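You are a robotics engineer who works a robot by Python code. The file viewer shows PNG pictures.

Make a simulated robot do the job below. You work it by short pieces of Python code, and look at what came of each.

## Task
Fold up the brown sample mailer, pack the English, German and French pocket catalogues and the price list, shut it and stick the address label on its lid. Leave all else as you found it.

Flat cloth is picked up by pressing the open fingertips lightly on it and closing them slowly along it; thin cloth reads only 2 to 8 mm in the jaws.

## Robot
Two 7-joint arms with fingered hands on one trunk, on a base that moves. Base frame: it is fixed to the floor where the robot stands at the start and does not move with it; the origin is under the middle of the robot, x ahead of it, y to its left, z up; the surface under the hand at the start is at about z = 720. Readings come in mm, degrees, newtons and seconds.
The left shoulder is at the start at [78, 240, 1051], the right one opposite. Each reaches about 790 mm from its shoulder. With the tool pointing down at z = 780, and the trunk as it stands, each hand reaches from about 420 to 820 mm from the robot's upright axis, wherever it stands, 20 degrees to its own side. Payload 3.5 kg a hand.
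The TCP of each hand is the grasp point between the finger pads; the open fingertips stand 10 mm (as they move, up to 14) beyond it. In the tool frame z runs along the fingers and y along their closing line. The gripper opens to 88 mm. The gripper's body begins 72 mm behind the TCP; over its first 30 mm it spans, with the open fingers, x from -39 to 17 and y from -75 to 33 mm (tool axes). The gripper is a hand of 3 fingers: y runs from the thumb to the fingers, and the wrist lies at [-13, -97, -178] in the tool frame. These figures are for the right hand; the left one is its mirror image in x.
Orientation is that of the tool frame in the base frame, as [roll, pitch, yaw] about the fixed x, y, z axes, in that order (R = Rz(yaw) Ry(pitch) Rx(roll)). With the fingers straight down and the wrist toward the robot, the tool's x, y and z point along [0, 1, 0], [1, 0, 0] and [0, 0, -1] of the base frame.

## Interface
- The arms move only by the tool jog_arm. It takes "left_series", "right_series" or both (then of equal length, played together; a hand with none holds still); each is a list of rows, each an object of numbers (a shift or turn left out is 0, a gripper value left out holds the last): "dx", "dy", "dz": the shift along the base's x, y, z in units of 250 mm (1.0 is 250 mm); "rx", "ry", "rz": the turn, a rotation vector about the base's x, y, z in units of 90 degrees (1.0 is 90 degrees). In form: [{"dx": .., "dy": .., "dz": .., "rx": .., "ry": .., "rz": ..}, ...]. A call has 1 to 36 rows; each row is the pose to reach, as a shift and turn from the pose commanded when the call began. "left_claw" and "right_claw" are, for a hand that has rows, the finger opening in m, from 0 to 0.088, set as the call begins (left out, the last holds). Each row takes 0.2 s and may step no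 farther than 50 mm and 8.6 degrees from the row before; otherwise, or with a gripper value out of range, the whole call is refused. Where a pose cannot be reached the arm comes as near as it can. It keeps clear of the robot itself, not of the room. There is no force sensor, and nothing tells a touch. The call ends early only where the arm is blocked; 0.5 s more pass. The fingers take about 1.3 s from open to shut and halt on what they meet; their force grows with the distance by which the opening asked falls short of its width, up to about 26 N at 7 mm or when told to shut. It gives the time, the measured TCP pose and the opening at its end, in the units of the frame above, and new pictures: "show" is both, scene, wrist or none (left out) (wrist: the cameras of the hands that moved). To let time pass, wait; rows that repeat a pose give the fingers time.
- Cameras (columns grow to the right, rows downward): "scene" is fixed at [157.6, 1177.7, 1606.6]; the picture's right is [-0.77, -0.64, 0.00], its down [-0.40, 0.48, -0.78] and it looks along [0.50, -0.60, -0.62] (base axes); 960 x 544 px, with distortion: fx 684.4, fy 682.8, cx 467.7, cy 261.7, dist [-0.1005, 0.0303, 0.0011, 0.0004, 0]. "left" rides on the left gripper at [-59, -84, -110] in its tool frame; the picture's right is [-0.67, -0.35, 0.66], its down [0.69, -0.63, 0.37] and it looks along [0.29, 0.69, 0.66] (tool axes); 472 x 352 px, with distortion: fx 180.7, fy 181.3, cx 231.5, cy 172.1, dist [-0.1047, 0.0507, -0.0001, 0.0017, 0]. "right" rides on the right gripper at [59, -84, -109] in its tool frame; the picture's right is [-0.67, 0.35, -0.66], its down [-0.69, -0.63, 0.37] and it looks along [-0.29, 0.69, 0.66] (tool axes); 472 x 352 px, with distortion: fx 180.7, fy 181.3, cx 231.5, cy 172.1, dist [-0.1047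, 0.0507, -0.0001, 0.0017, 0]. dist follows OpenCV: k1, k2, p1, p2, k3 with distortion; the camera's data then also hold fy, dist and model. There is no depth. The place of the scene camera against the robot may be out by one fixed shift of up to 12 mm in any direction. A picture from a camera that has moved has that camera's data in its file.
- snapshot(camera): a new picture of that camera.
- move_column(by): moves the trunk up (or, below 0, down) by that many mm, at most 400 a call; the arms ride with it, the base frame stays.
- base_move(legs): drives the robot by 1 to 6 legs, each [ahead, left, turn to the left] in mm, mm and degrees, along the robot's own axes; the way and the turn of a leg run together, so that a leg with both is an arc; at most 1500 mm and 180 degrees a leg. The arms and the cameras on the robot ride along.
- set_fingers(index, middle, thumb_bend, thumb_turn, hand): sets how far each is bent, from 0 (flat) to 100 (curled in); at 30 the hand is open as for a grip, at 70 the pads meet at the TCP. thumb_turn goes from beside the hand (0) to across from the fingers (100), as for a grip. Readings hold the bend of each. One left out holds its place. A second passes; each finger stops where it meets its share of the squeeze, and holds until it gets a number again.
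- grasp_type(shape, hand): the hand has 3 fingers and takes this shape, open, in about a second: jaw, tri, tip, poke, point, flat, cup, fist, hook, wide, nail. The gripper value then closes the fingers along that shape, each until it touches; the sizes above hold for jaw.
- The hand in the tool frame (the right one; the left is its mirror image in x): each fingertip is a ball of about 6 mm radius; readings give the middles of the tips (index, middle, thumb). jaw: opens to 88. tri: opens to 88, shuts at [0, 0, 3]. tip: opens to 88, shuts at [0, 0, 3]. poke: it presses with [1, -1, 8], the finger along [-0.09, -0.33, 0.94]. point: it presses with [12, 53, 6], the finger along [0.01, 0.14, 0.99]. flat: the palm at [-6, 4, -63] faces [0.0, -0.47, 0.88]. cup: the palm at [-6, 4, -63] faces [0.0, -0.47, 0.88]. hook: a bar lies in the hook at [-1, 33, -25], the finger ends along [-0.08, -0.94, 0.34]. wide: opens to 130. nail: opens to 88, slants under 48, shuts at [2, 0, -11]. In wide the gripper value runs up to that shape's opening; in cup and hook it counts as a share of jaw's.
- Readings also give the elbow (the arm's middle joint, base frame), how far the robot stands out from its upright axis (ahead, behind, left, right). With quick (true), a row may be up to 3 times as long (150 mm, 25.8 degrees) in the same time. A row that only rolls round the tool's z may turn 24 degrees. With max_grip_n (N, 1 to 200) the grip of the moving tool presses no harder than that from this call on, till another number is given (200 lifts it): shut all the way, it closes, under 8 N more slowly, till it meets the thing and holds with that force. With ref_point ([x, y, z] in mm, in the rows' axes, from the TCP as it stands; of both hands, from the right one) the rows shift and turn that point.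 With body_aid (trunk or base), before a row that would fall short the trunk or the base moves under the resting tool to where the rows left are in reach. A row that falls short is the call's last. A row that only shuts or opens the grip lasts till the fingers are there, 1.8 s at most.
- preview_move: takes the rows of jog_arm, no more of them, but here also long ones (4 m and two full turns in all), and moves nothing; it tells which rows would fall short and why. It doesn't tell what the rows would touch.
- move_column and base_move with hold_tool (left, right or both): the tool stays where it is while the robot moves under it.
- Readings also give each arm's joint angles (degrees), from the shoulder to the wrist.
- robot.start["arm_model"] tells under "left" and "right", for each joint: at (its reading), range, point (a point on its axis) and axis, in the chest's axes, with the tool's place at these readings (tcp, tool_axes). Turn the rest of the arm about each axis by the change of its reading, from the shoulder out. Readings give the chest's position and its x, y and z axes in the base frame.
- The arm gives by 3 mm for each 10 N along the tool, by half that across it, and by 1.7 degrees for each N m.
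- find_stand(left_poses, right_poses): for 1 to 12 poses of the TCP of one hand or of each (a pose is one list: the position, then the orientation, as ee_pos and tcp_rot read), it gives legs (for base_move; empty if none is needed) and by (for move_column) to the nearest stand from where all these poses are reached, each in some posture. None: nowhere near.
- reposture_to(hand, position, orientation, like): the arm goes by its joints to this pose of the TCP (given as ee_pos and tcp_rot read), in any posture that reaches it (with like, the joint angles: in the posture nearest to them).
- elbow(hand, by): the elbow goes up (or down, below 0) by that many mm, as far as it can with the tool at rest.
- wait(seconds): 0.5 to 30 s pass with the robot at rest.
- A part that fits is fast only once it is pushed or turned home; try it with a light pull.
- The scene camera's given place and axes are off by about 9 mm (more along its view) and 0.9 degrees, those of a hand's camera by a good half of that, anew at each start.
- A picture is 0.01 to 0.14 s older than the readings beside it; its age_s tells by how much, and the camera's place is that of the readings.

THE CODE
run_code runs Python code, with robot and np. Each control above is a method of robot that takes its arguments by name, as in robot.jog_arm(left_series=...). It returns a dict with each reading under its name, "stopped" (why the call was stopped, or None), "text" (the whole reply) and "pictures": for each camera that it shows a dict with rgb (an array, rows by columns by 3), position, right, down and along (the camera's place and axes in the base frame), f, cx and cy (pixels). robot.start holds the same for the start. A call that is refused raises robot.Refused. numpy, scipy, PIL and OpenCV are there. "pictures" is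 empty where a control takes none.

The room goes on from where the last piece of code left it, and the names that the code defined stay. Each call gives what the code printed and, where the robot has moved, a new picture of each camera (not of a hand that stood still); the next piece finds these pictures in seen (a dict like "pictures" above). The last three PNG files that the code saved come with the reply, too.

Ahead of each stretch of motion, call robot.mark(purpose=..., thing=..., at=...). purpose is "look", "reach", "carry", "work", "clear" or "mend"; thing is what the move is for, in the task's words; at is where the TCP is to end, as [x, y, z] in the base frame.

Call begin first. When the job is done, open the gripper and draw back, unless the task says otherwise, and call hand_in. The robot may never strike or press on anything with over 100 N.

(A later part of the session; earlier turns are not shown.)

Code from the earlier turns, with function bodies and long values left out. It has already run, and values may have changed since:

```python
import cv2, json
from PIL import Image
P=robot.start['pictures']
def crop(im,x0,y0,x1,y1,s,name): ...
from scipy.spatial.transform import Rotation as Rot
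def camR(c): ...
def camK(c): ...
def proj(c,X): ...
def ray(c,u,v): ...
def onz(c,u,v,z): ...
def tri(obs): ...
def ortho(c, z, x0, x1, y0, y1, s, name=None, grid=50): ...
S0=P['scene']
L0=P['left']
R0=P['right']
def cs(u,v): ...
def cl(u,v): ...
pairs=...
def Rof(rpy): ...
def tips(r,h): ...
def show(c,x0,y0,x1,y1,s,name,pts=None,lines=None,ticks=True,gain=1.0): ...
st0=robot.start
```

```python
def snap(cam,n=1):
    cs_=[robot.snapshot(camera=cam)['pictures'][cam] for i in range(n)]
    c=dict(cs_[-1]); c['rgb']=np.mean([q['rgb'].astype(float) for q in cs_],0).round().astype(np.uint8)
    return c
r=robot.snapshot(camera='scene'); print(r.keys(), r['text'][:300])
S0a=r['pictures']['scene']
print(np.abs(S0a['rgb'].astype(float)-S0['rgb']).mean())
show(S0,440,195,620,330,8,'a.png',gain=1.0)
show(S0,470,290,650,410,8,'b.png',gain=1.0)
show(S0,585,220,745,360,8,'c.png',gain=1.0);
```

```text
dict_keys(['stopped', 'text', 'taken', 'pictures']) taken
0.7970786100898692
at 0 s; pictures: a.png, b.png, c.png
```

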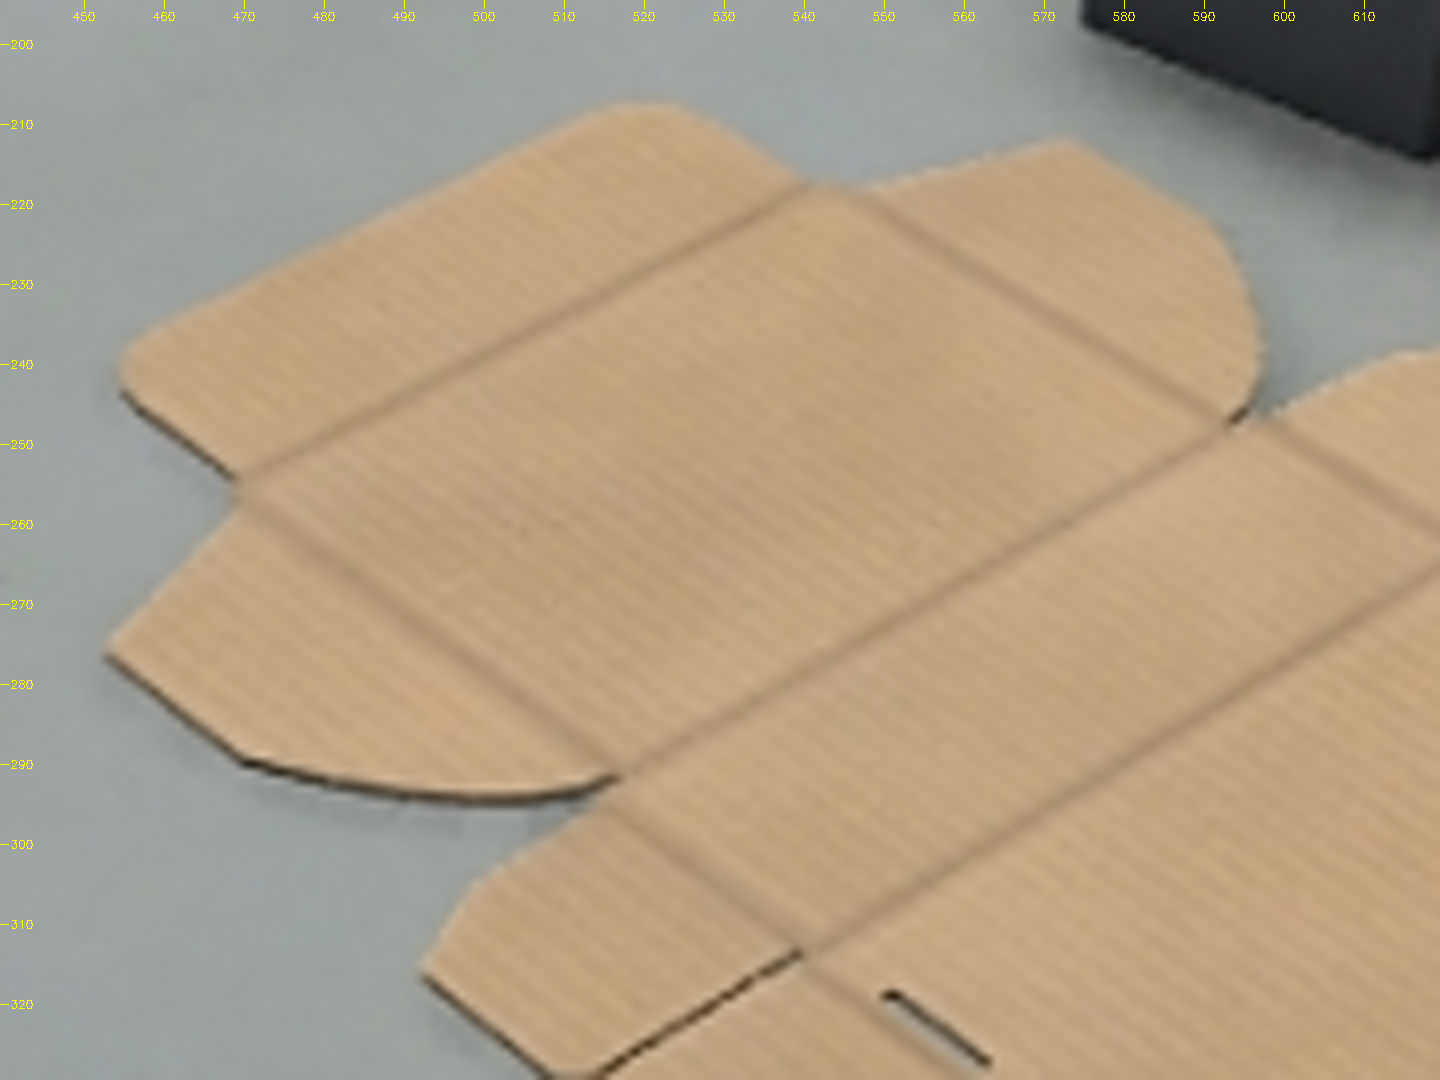

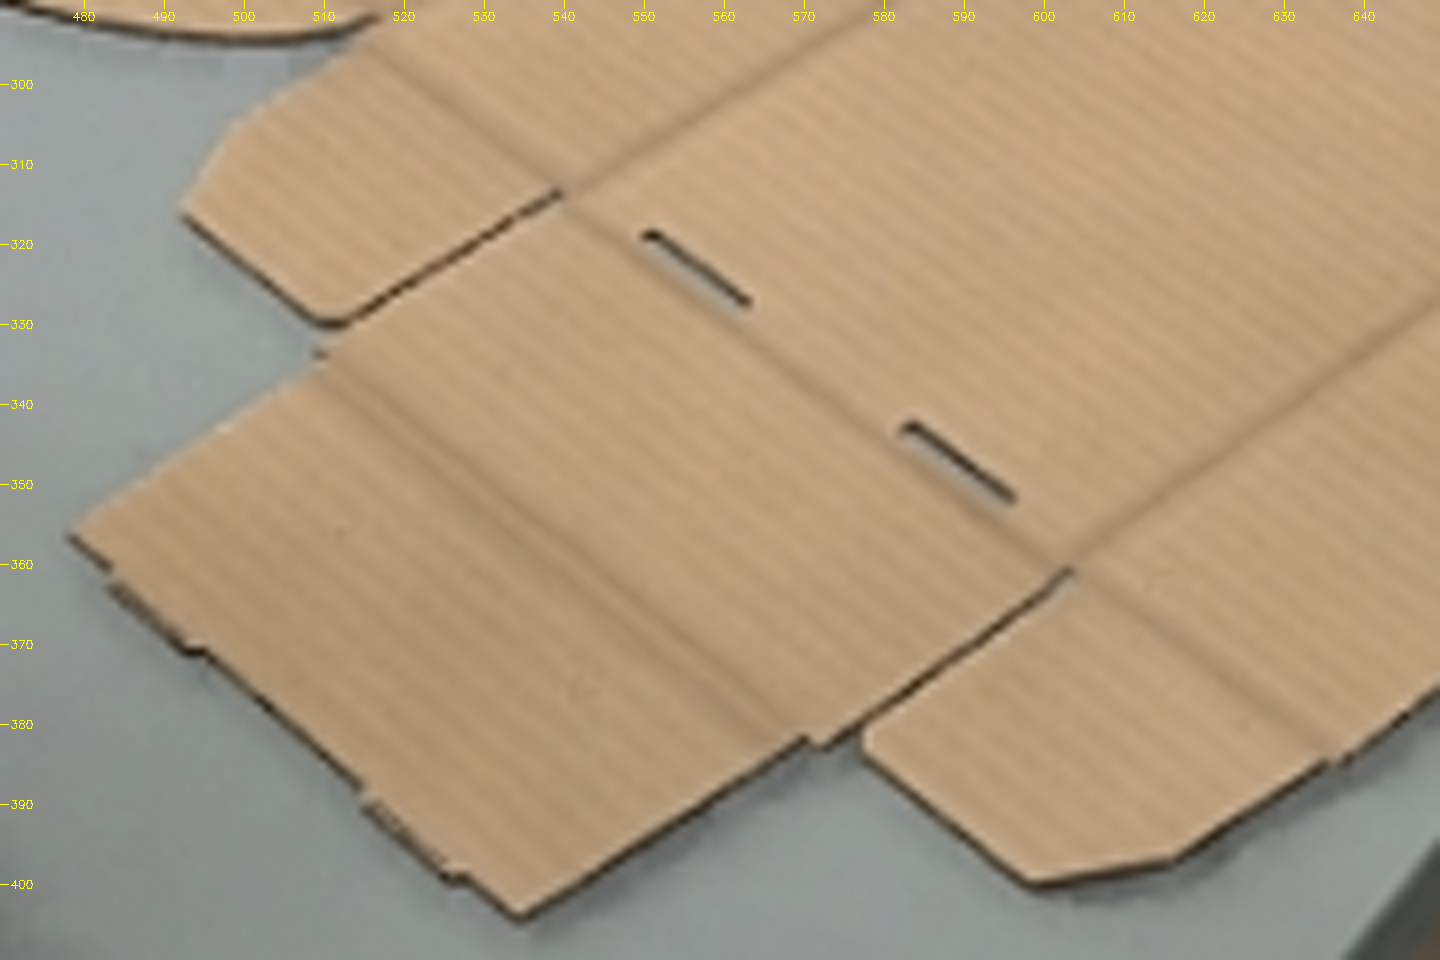

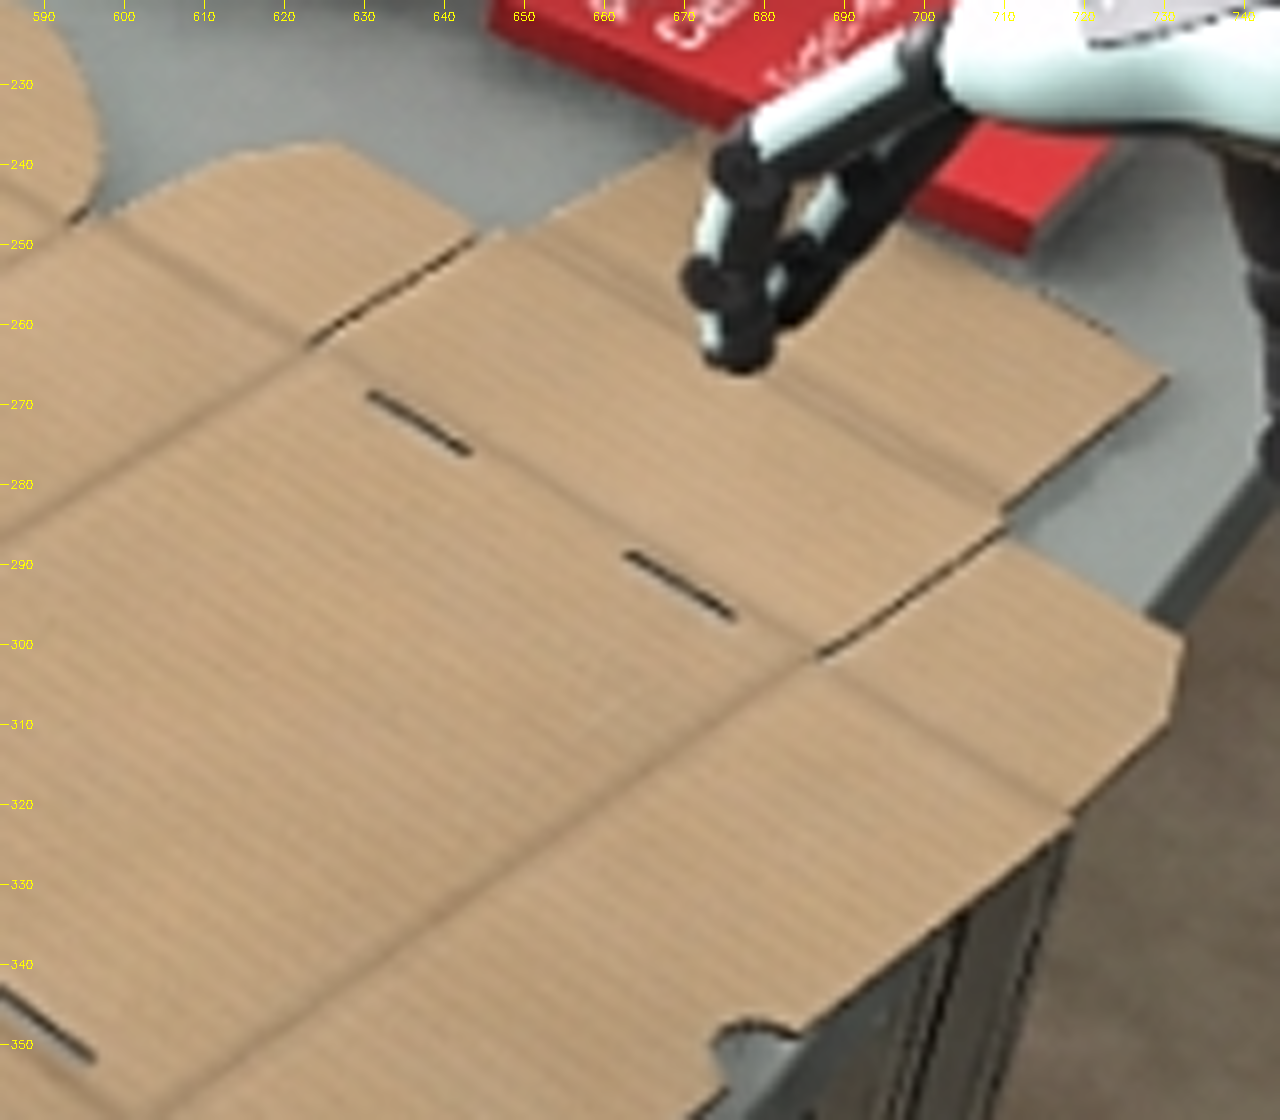

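```python
AM=robot.start['arm_model']
def fk_chest(h,q):
    m=AM[h];R=np.eye(3);t=np.zeros(3);pts=[];axs=[]
    for i in range(7):
        a=np.array(m['axis'][i]);a=a/np.linalg.norm(a);p=np.array(m['point'][i])
        pts.append(R@p+t);axs.append(R@a)
        Ri=Rot.from_rotvec(a*np.radians(q[i]-m['at'][i])).as_matrix()
        t=R@(p-Ri@p)+t;R=R@Ri
    return R@np.array(m['tcp'])+t,R@np.array(m['tool_axes']).T,np.array(pts),np.array(axs)
def fk(h,q,ch):
    p,R,pts,axs=fk_chest(h,q);C,Rc=ch
    return Rc@p+C,Rc@R,pts@Rc.T+C,axs@Rc.T
def chest(r): return np.array(r['chest position']),np.array(r['chest axes']).T
for h in('left','right'):
    p,R,pts,axs=fk(h,st0[h+'_joint angles'],chest(st0));print(p.round(1),R.round(2),pts.round(0),axs.round(2))
    print('in tool',((pts-p)@R).round(0),(axs@R).round(2))
print(robot.find_stand(left_poses=[[520,400,830,180,0,80],[750,480,830,180,0,40],[660,900,860,180,0,90]],right_poses=[[500,280,830,180,0,80],[700,150,830,180,0,120],[510,50,860,180,0,90]])['text'])
print([a for a in dir(robot) if not a.startswith('_')])
```

```text
[ 356.9  430.1 1009.9] [[ 0.  1.  0.]
 [ 1. -0. -0.]
 [-0.  0. -1.]] [[  87.  173. 1046.]
 [  78.  240. 1050.]
 [  56.  327. 1045.]
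 [  27.  538. 1049.]
 [ 108.  525. 1099.]
 [ 260.  443. 1188.]
 [ 293.  443. 1144.]] [[-0.08 -0.96 -0.29]
 [ 0.72  0.14 -0.68]
 [ 0.25 -0.97  0.06]
 [ 0.54  0.09 -0.84]
 [-0.78  0.42 -0.45]
 [-0.88 -0.48 -0.04]
 [-0.6   0.    0.8 ]]
in tool [[-257. -270.  -36.]
 [-190. -279.  -41.]
 [-103. -301.  -36.]
 [ 108. -330.  -40.]
 [  95. -249.  -90.]
 [  13.  -97. -178.]
 [  13.  -64. -134.]] [[-0.96 -0.08  0.29]
 [ 0.15  0.72  0.68]
 [-0.97  0.25 -0.06]
 [ 0.09  0.53  0.84]
 [ 0.42 -0.78  0.45]
 [-0.48 -0.88  0.03]
 [ 0.   -0.6  -0.8 ]]
[ 444.2 -315.9 1037.2] [[-0.  1.  0.]
 [ 1.  0. -0.]
 [-0.  0. -1.]] [[  87. -173. 1046.]
 [ 110. -235. 1057.]
 [ 110. -321. 1085.]
 [ 136. -517. 1164.]
 [ 215. -469. 1190.]
 [ 347. -328. 1215.]
 [ 380. -328. 1171.]] [[ 0.08 -0.96  0.29]
 [-0.35 -0.29 -0.89]
 [ 0.   -0.95  0.31]
 [-0.45  0.28  0.85]
 [ 0.68  0.72  0.13]
 [ 0.01  0.79 -0.62]
 [ 0.6  -0.   -0.8 ]]
in tool [[ 143. -358.   -9.]
 [  81. -334.  -20.]
 [  -5. -334.  -48.]
 [-201. -308. -126.]
 [-153. -229. -153.]
 [ -13.  -97. -178.]
 [ -13.  -64. -134.]] [[-0.96  0.08 -0.28]
 [-0.29 -0.35  0.89]
 [-0.95  0.   -0.31]
 [ 0.28 -0.45 -0.85]
 [ 0.72  0.68 -0.13]
 [ 0.79  0.01  0.62]
 [-0.    0.6   0.8 ]]
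legs: [[75.0, 450.0, 0.0], [0.0, 0.0, -15.0]]
by: -100.0
['Refused', 'start']
at 0 s; pictures: scene
```

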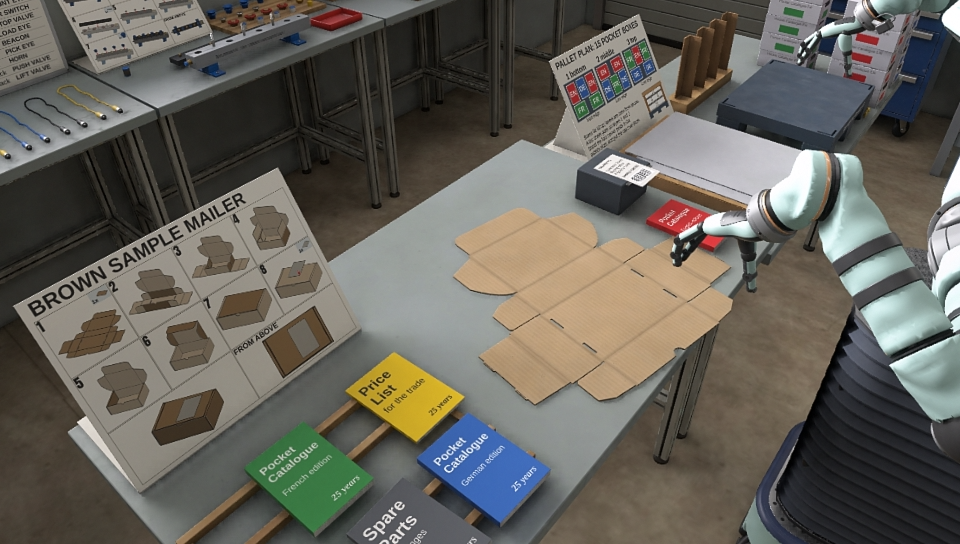

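```python
robot.mark(purpose='reach',thing='brown sample mailer',at=[450,790,1008])
r=robot.base_move(legs=[[-15,420,-10]])
print(r['text'])
st1=r
S1=r['pictures']['scene'];L1=snap('left');R1=snap('right')
```

```text
t: 3.0
left_ee_pos: [445.6, 779.2, 1008.6]
left_tcp_rot: [-179.9, 0.1, 80.3]
left_gripper_width: 87.8
left_shape: jaw
left_bend: [30.0, 30.0, 30.0, 97.0]
left_fingertips: [[-5.4, 49.3, 1.6], [9.1, 49.6, 3.1], [-0.2, -49.9, 1.0]]
left_joint angles: [-29.4, 80.0, 75.5, 129.0, 123.9, -100.8, 56.4]
left_elbow: [136.2, 940.9, 1050.8]
right_ee_pos: [407.7, 28.4, 1035.1]
right_tcp_rot: [-179.9, 0.0, 80.4]
right_gripper_width: 87.5
right_shape: jaw
right_bend: [30.0, 30.0, 30.0, 97.0]
right_fingertips: [[5.0, 49.3, 1.9], [-8.6, 49.8, 3.5], [-0.1, -49.6, 1.0]]
right_joint angles: [84.0, 111.7, -42.7, 130.2, -110.9, 85.7, -155.5]
right_elbow: [69.0, -121.3, 1165.0]
trunk travel left (down, up): [-139.0, 315.0]
robot x, y, heading: [17.6, 412.1, -9.8]
stands out: [511.0, 236.0, 604.0, 590.0]
chest position: [69.6, 406.0, 1054.3]
chest axes: [[0.9519, -0.1613, -0.2607], [0.1667, 0.986, -0.0013], [0.2572, -0.0422, 0.9654]]
at 3 s; pictures: scene, right, left
```

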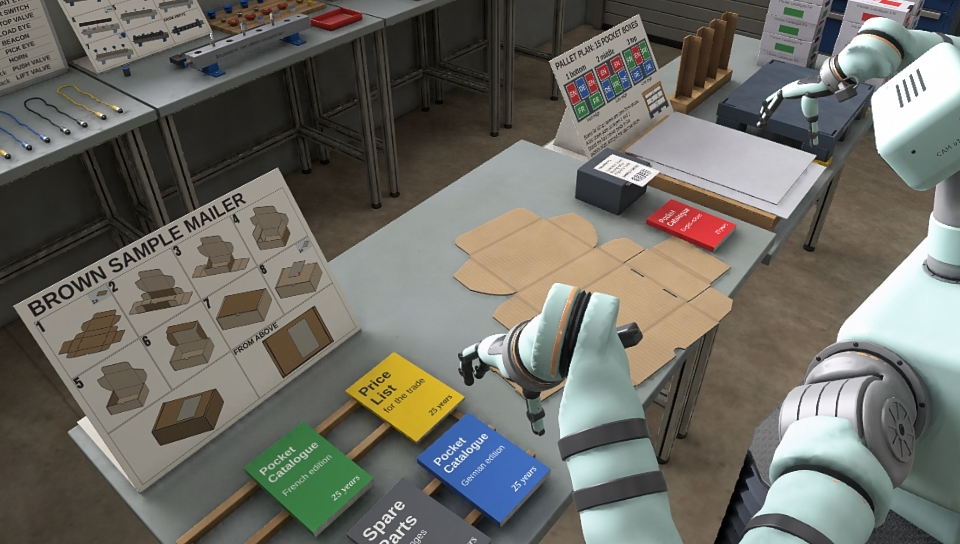

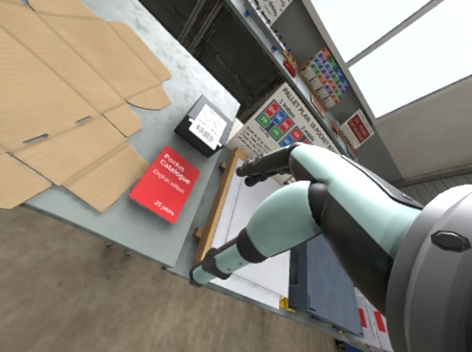

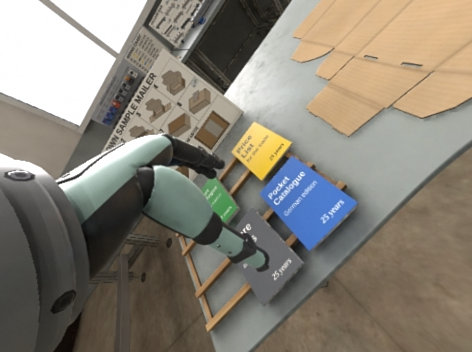

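```python
show(R1,0,0,180,220,7,'a.png')
show(R1,120,80,260,240,8,'b.png')
show(L1,280,0,472,150,8,'c.png');
```

```text
at 3 s; pictures: a.png, b.png, c.png
```

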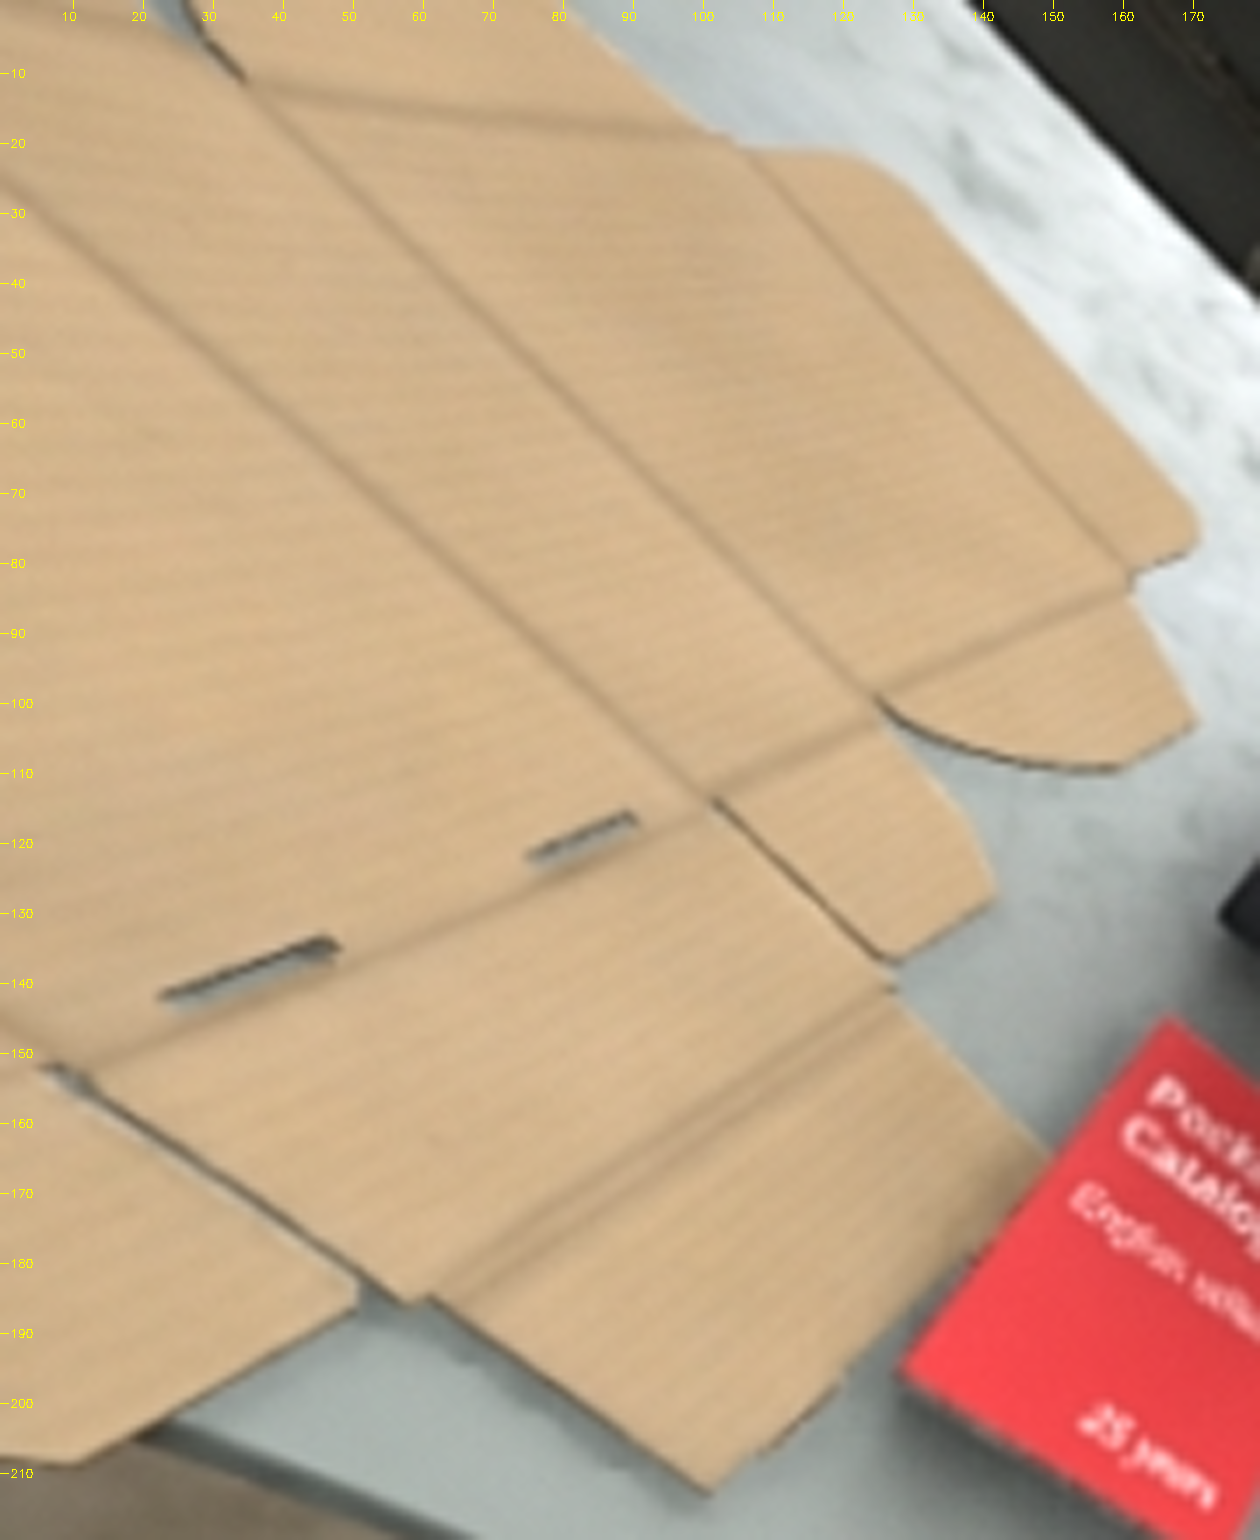

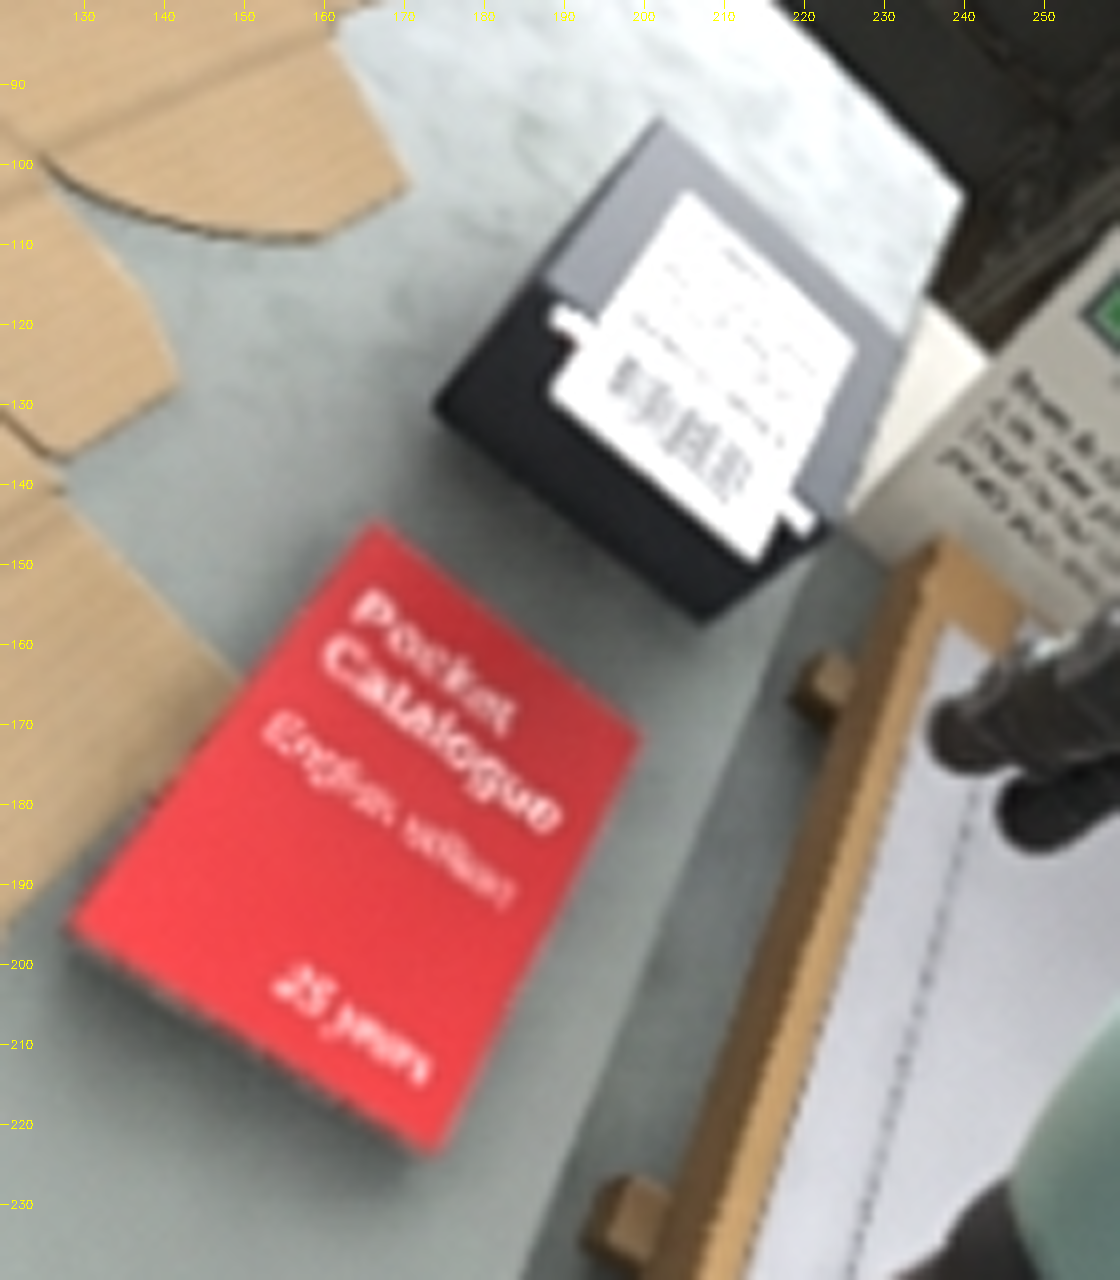

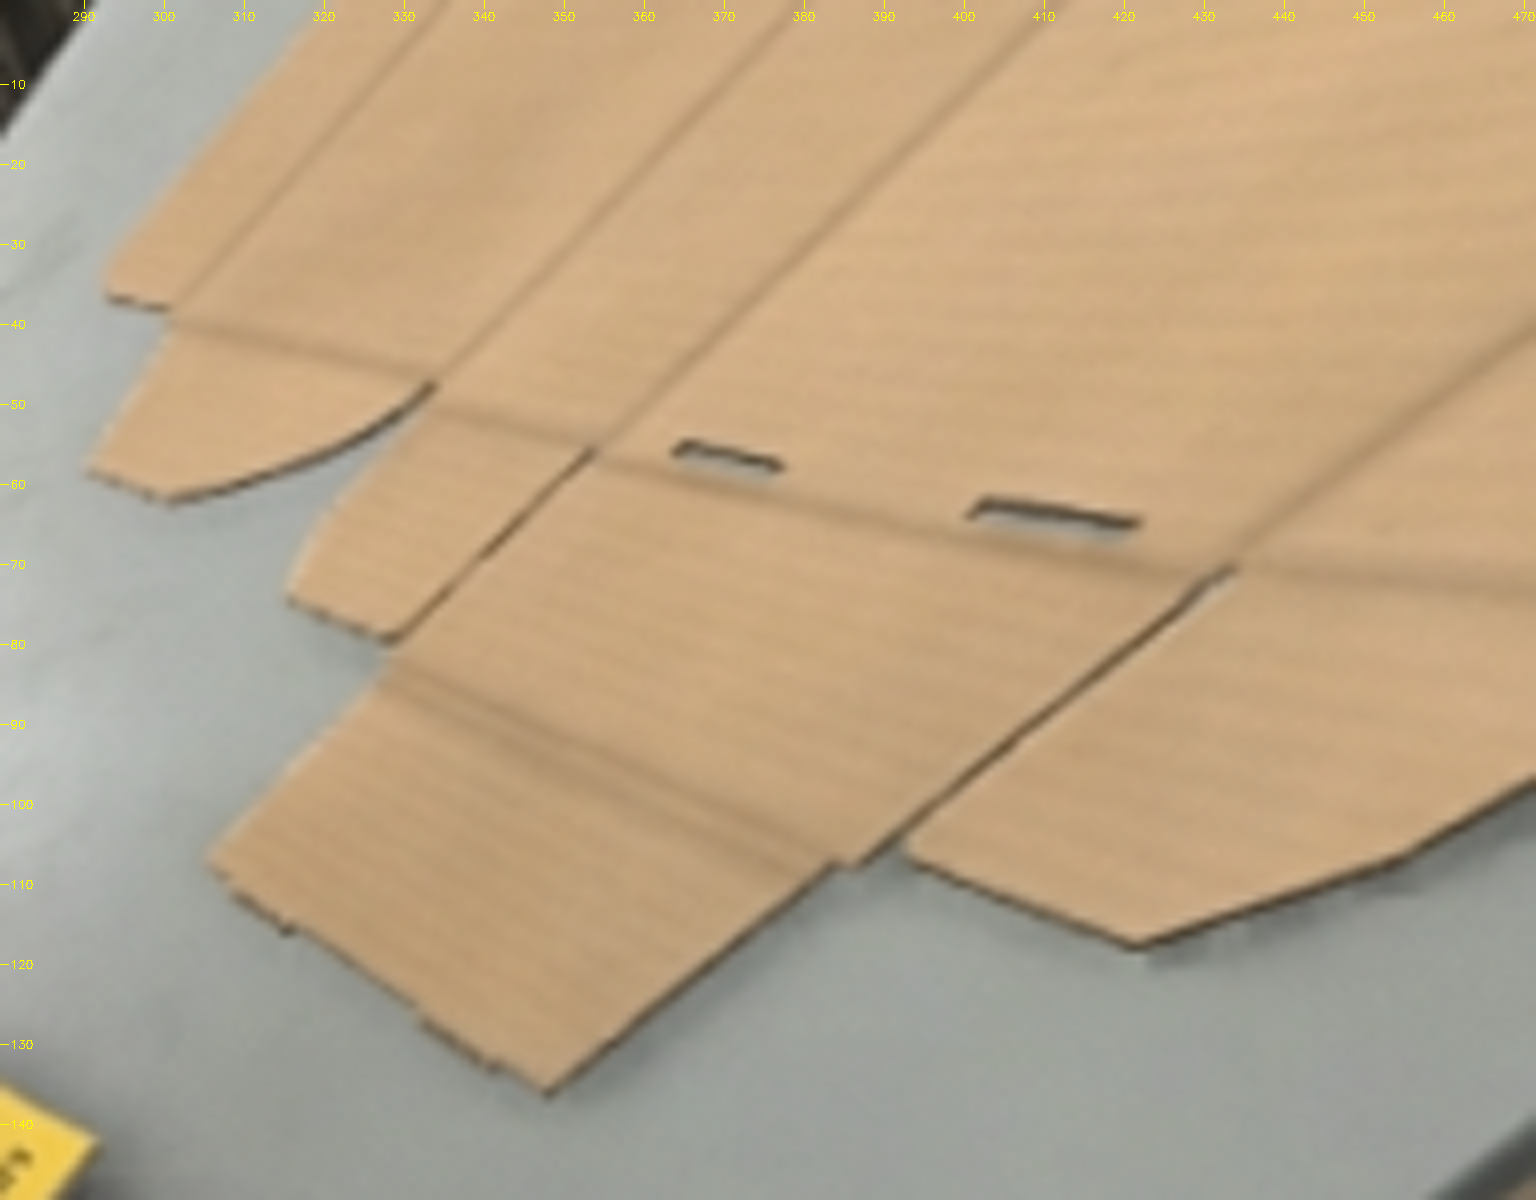

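```python
show(L0,205,45,360,240,7,'a.png')
show(L0,300,0,472,170,8,'b.png')
show(L1,180,110,370,340,6,'c.png');
```

```text
at 3 s; pictures: a.png, b.png, c.png
```

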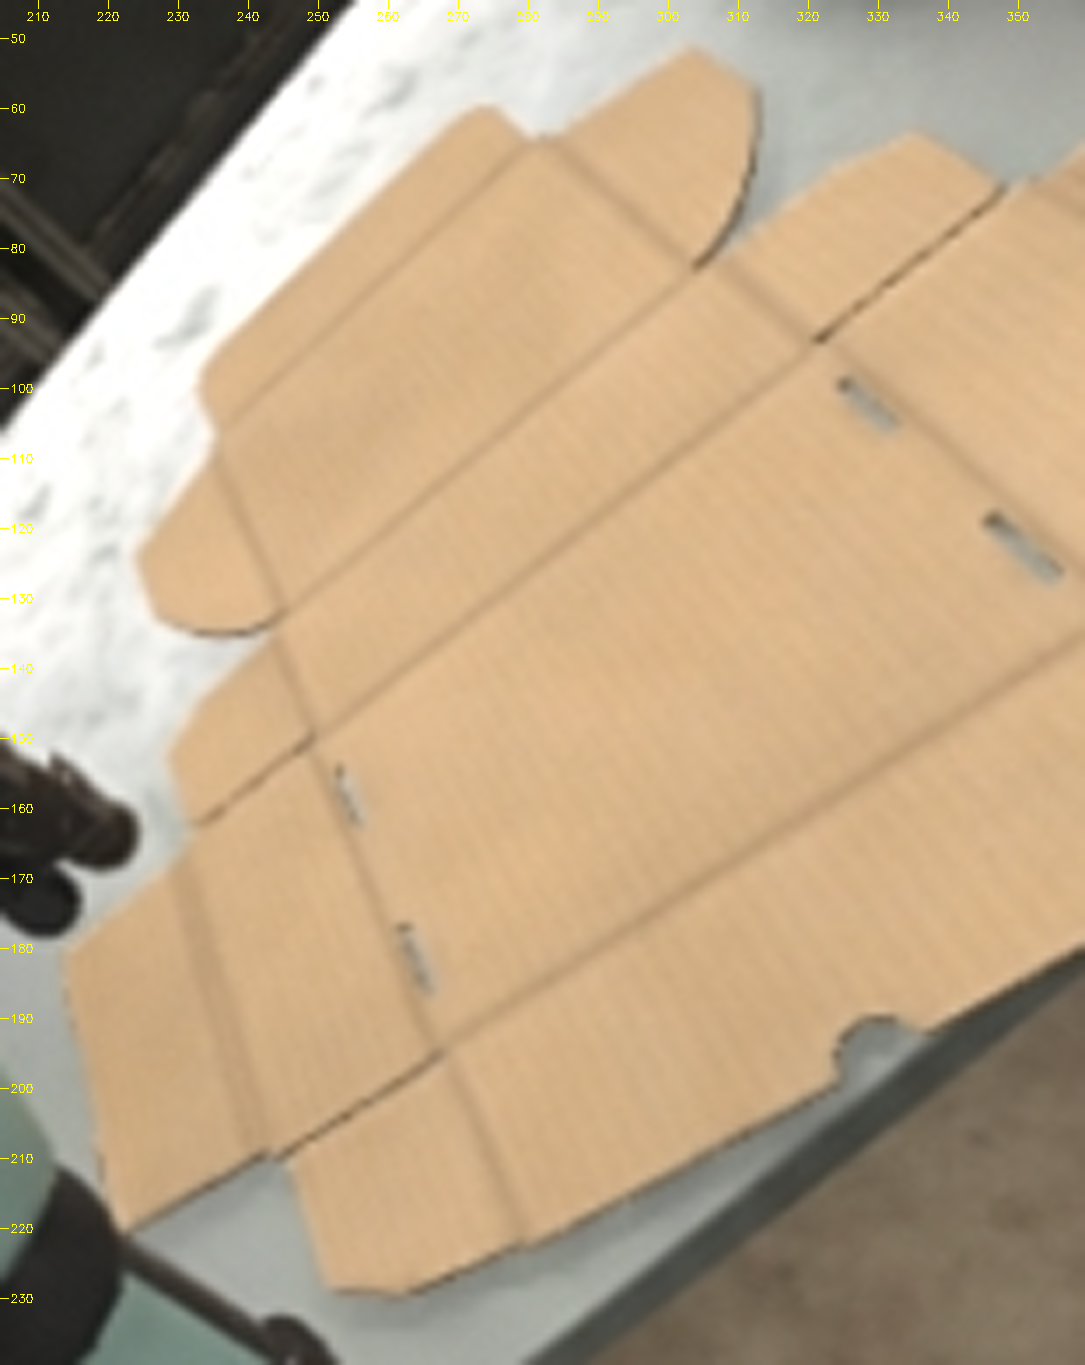

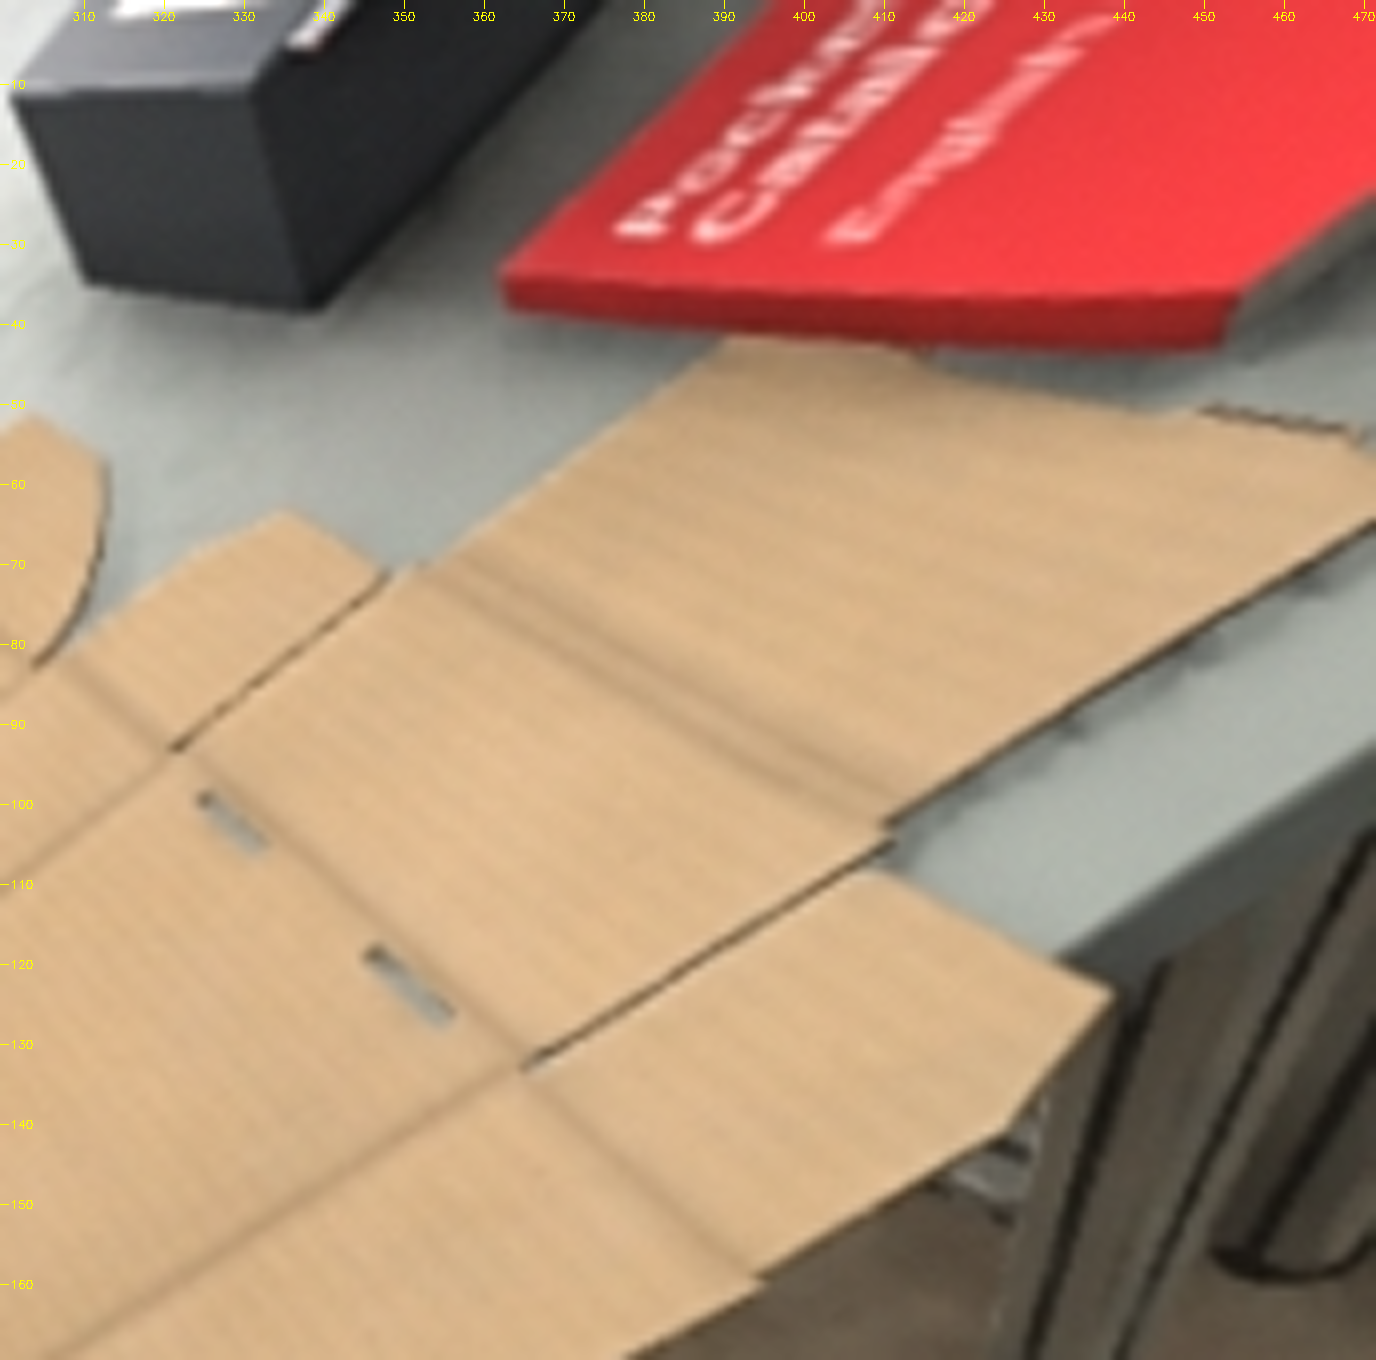

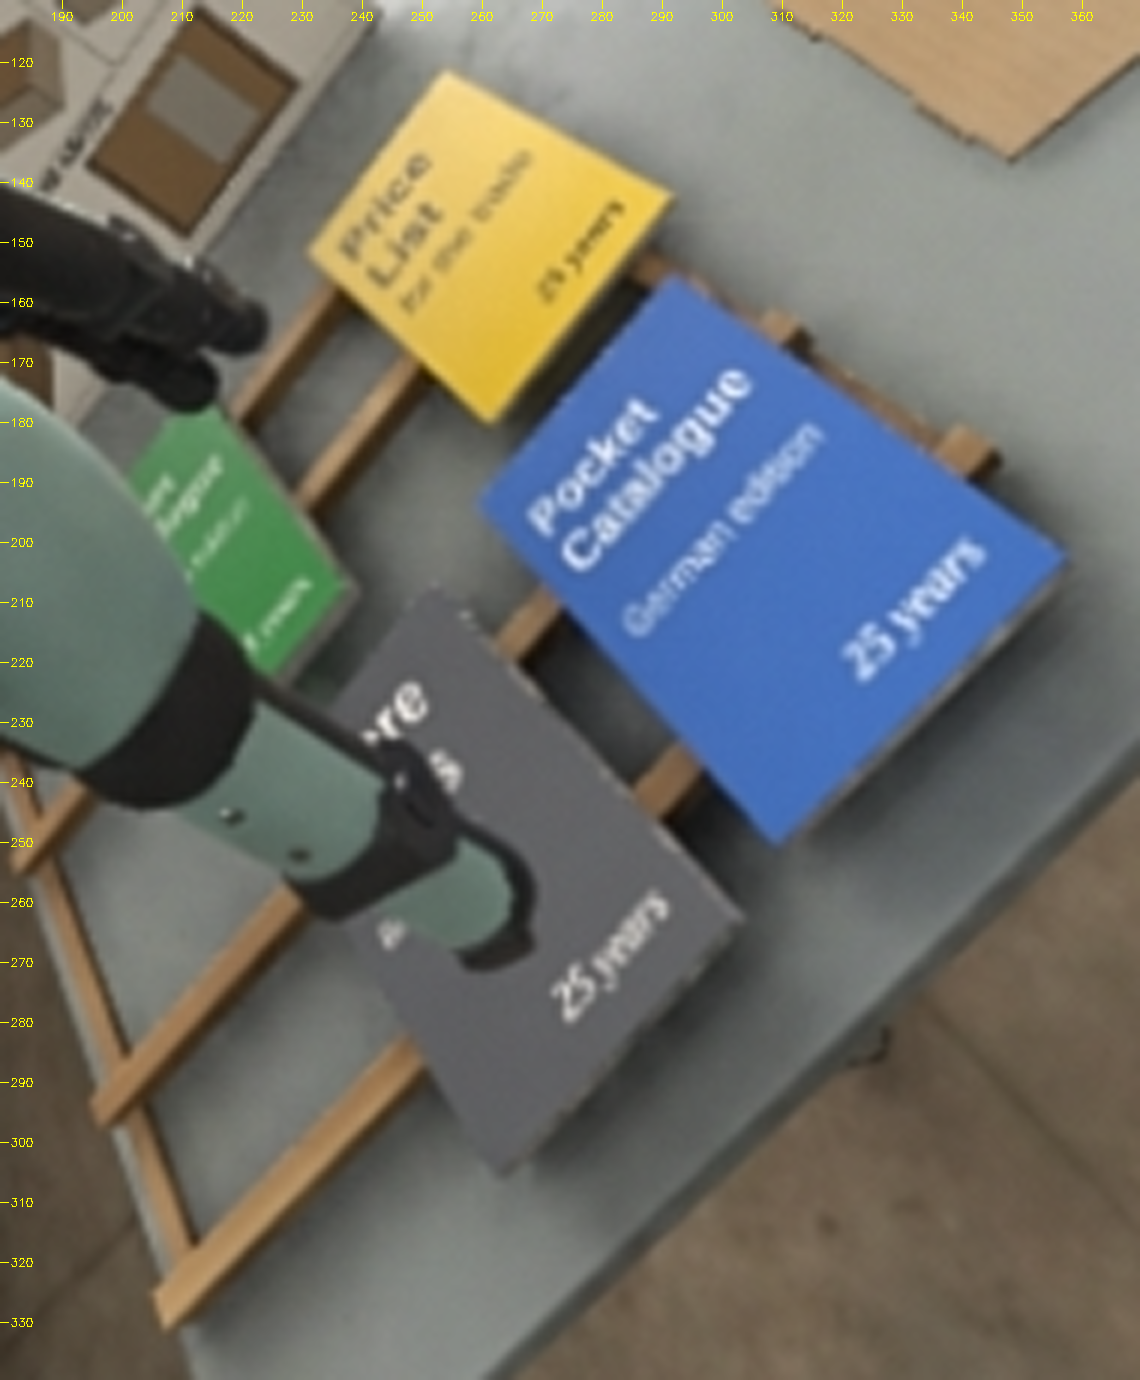

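```python
show(S1,565,135,745,290,8,'a.png',gain=1.3)
show(S0,235,340,565,544,4.5,'b.png')
a=show(S1,445,330,565,450,6,'c.png',pts=tips(st1,'left'),gain=1.4)
b=show(S1,735,55,855,175,6,'c.png',pts=tips(st1,'right'),gain=1.4)
Image.fromarray(np.hstack([a,b])).save('c.png')
```

```text
at 3 s; pictures: a.png, b.png, c.png
```

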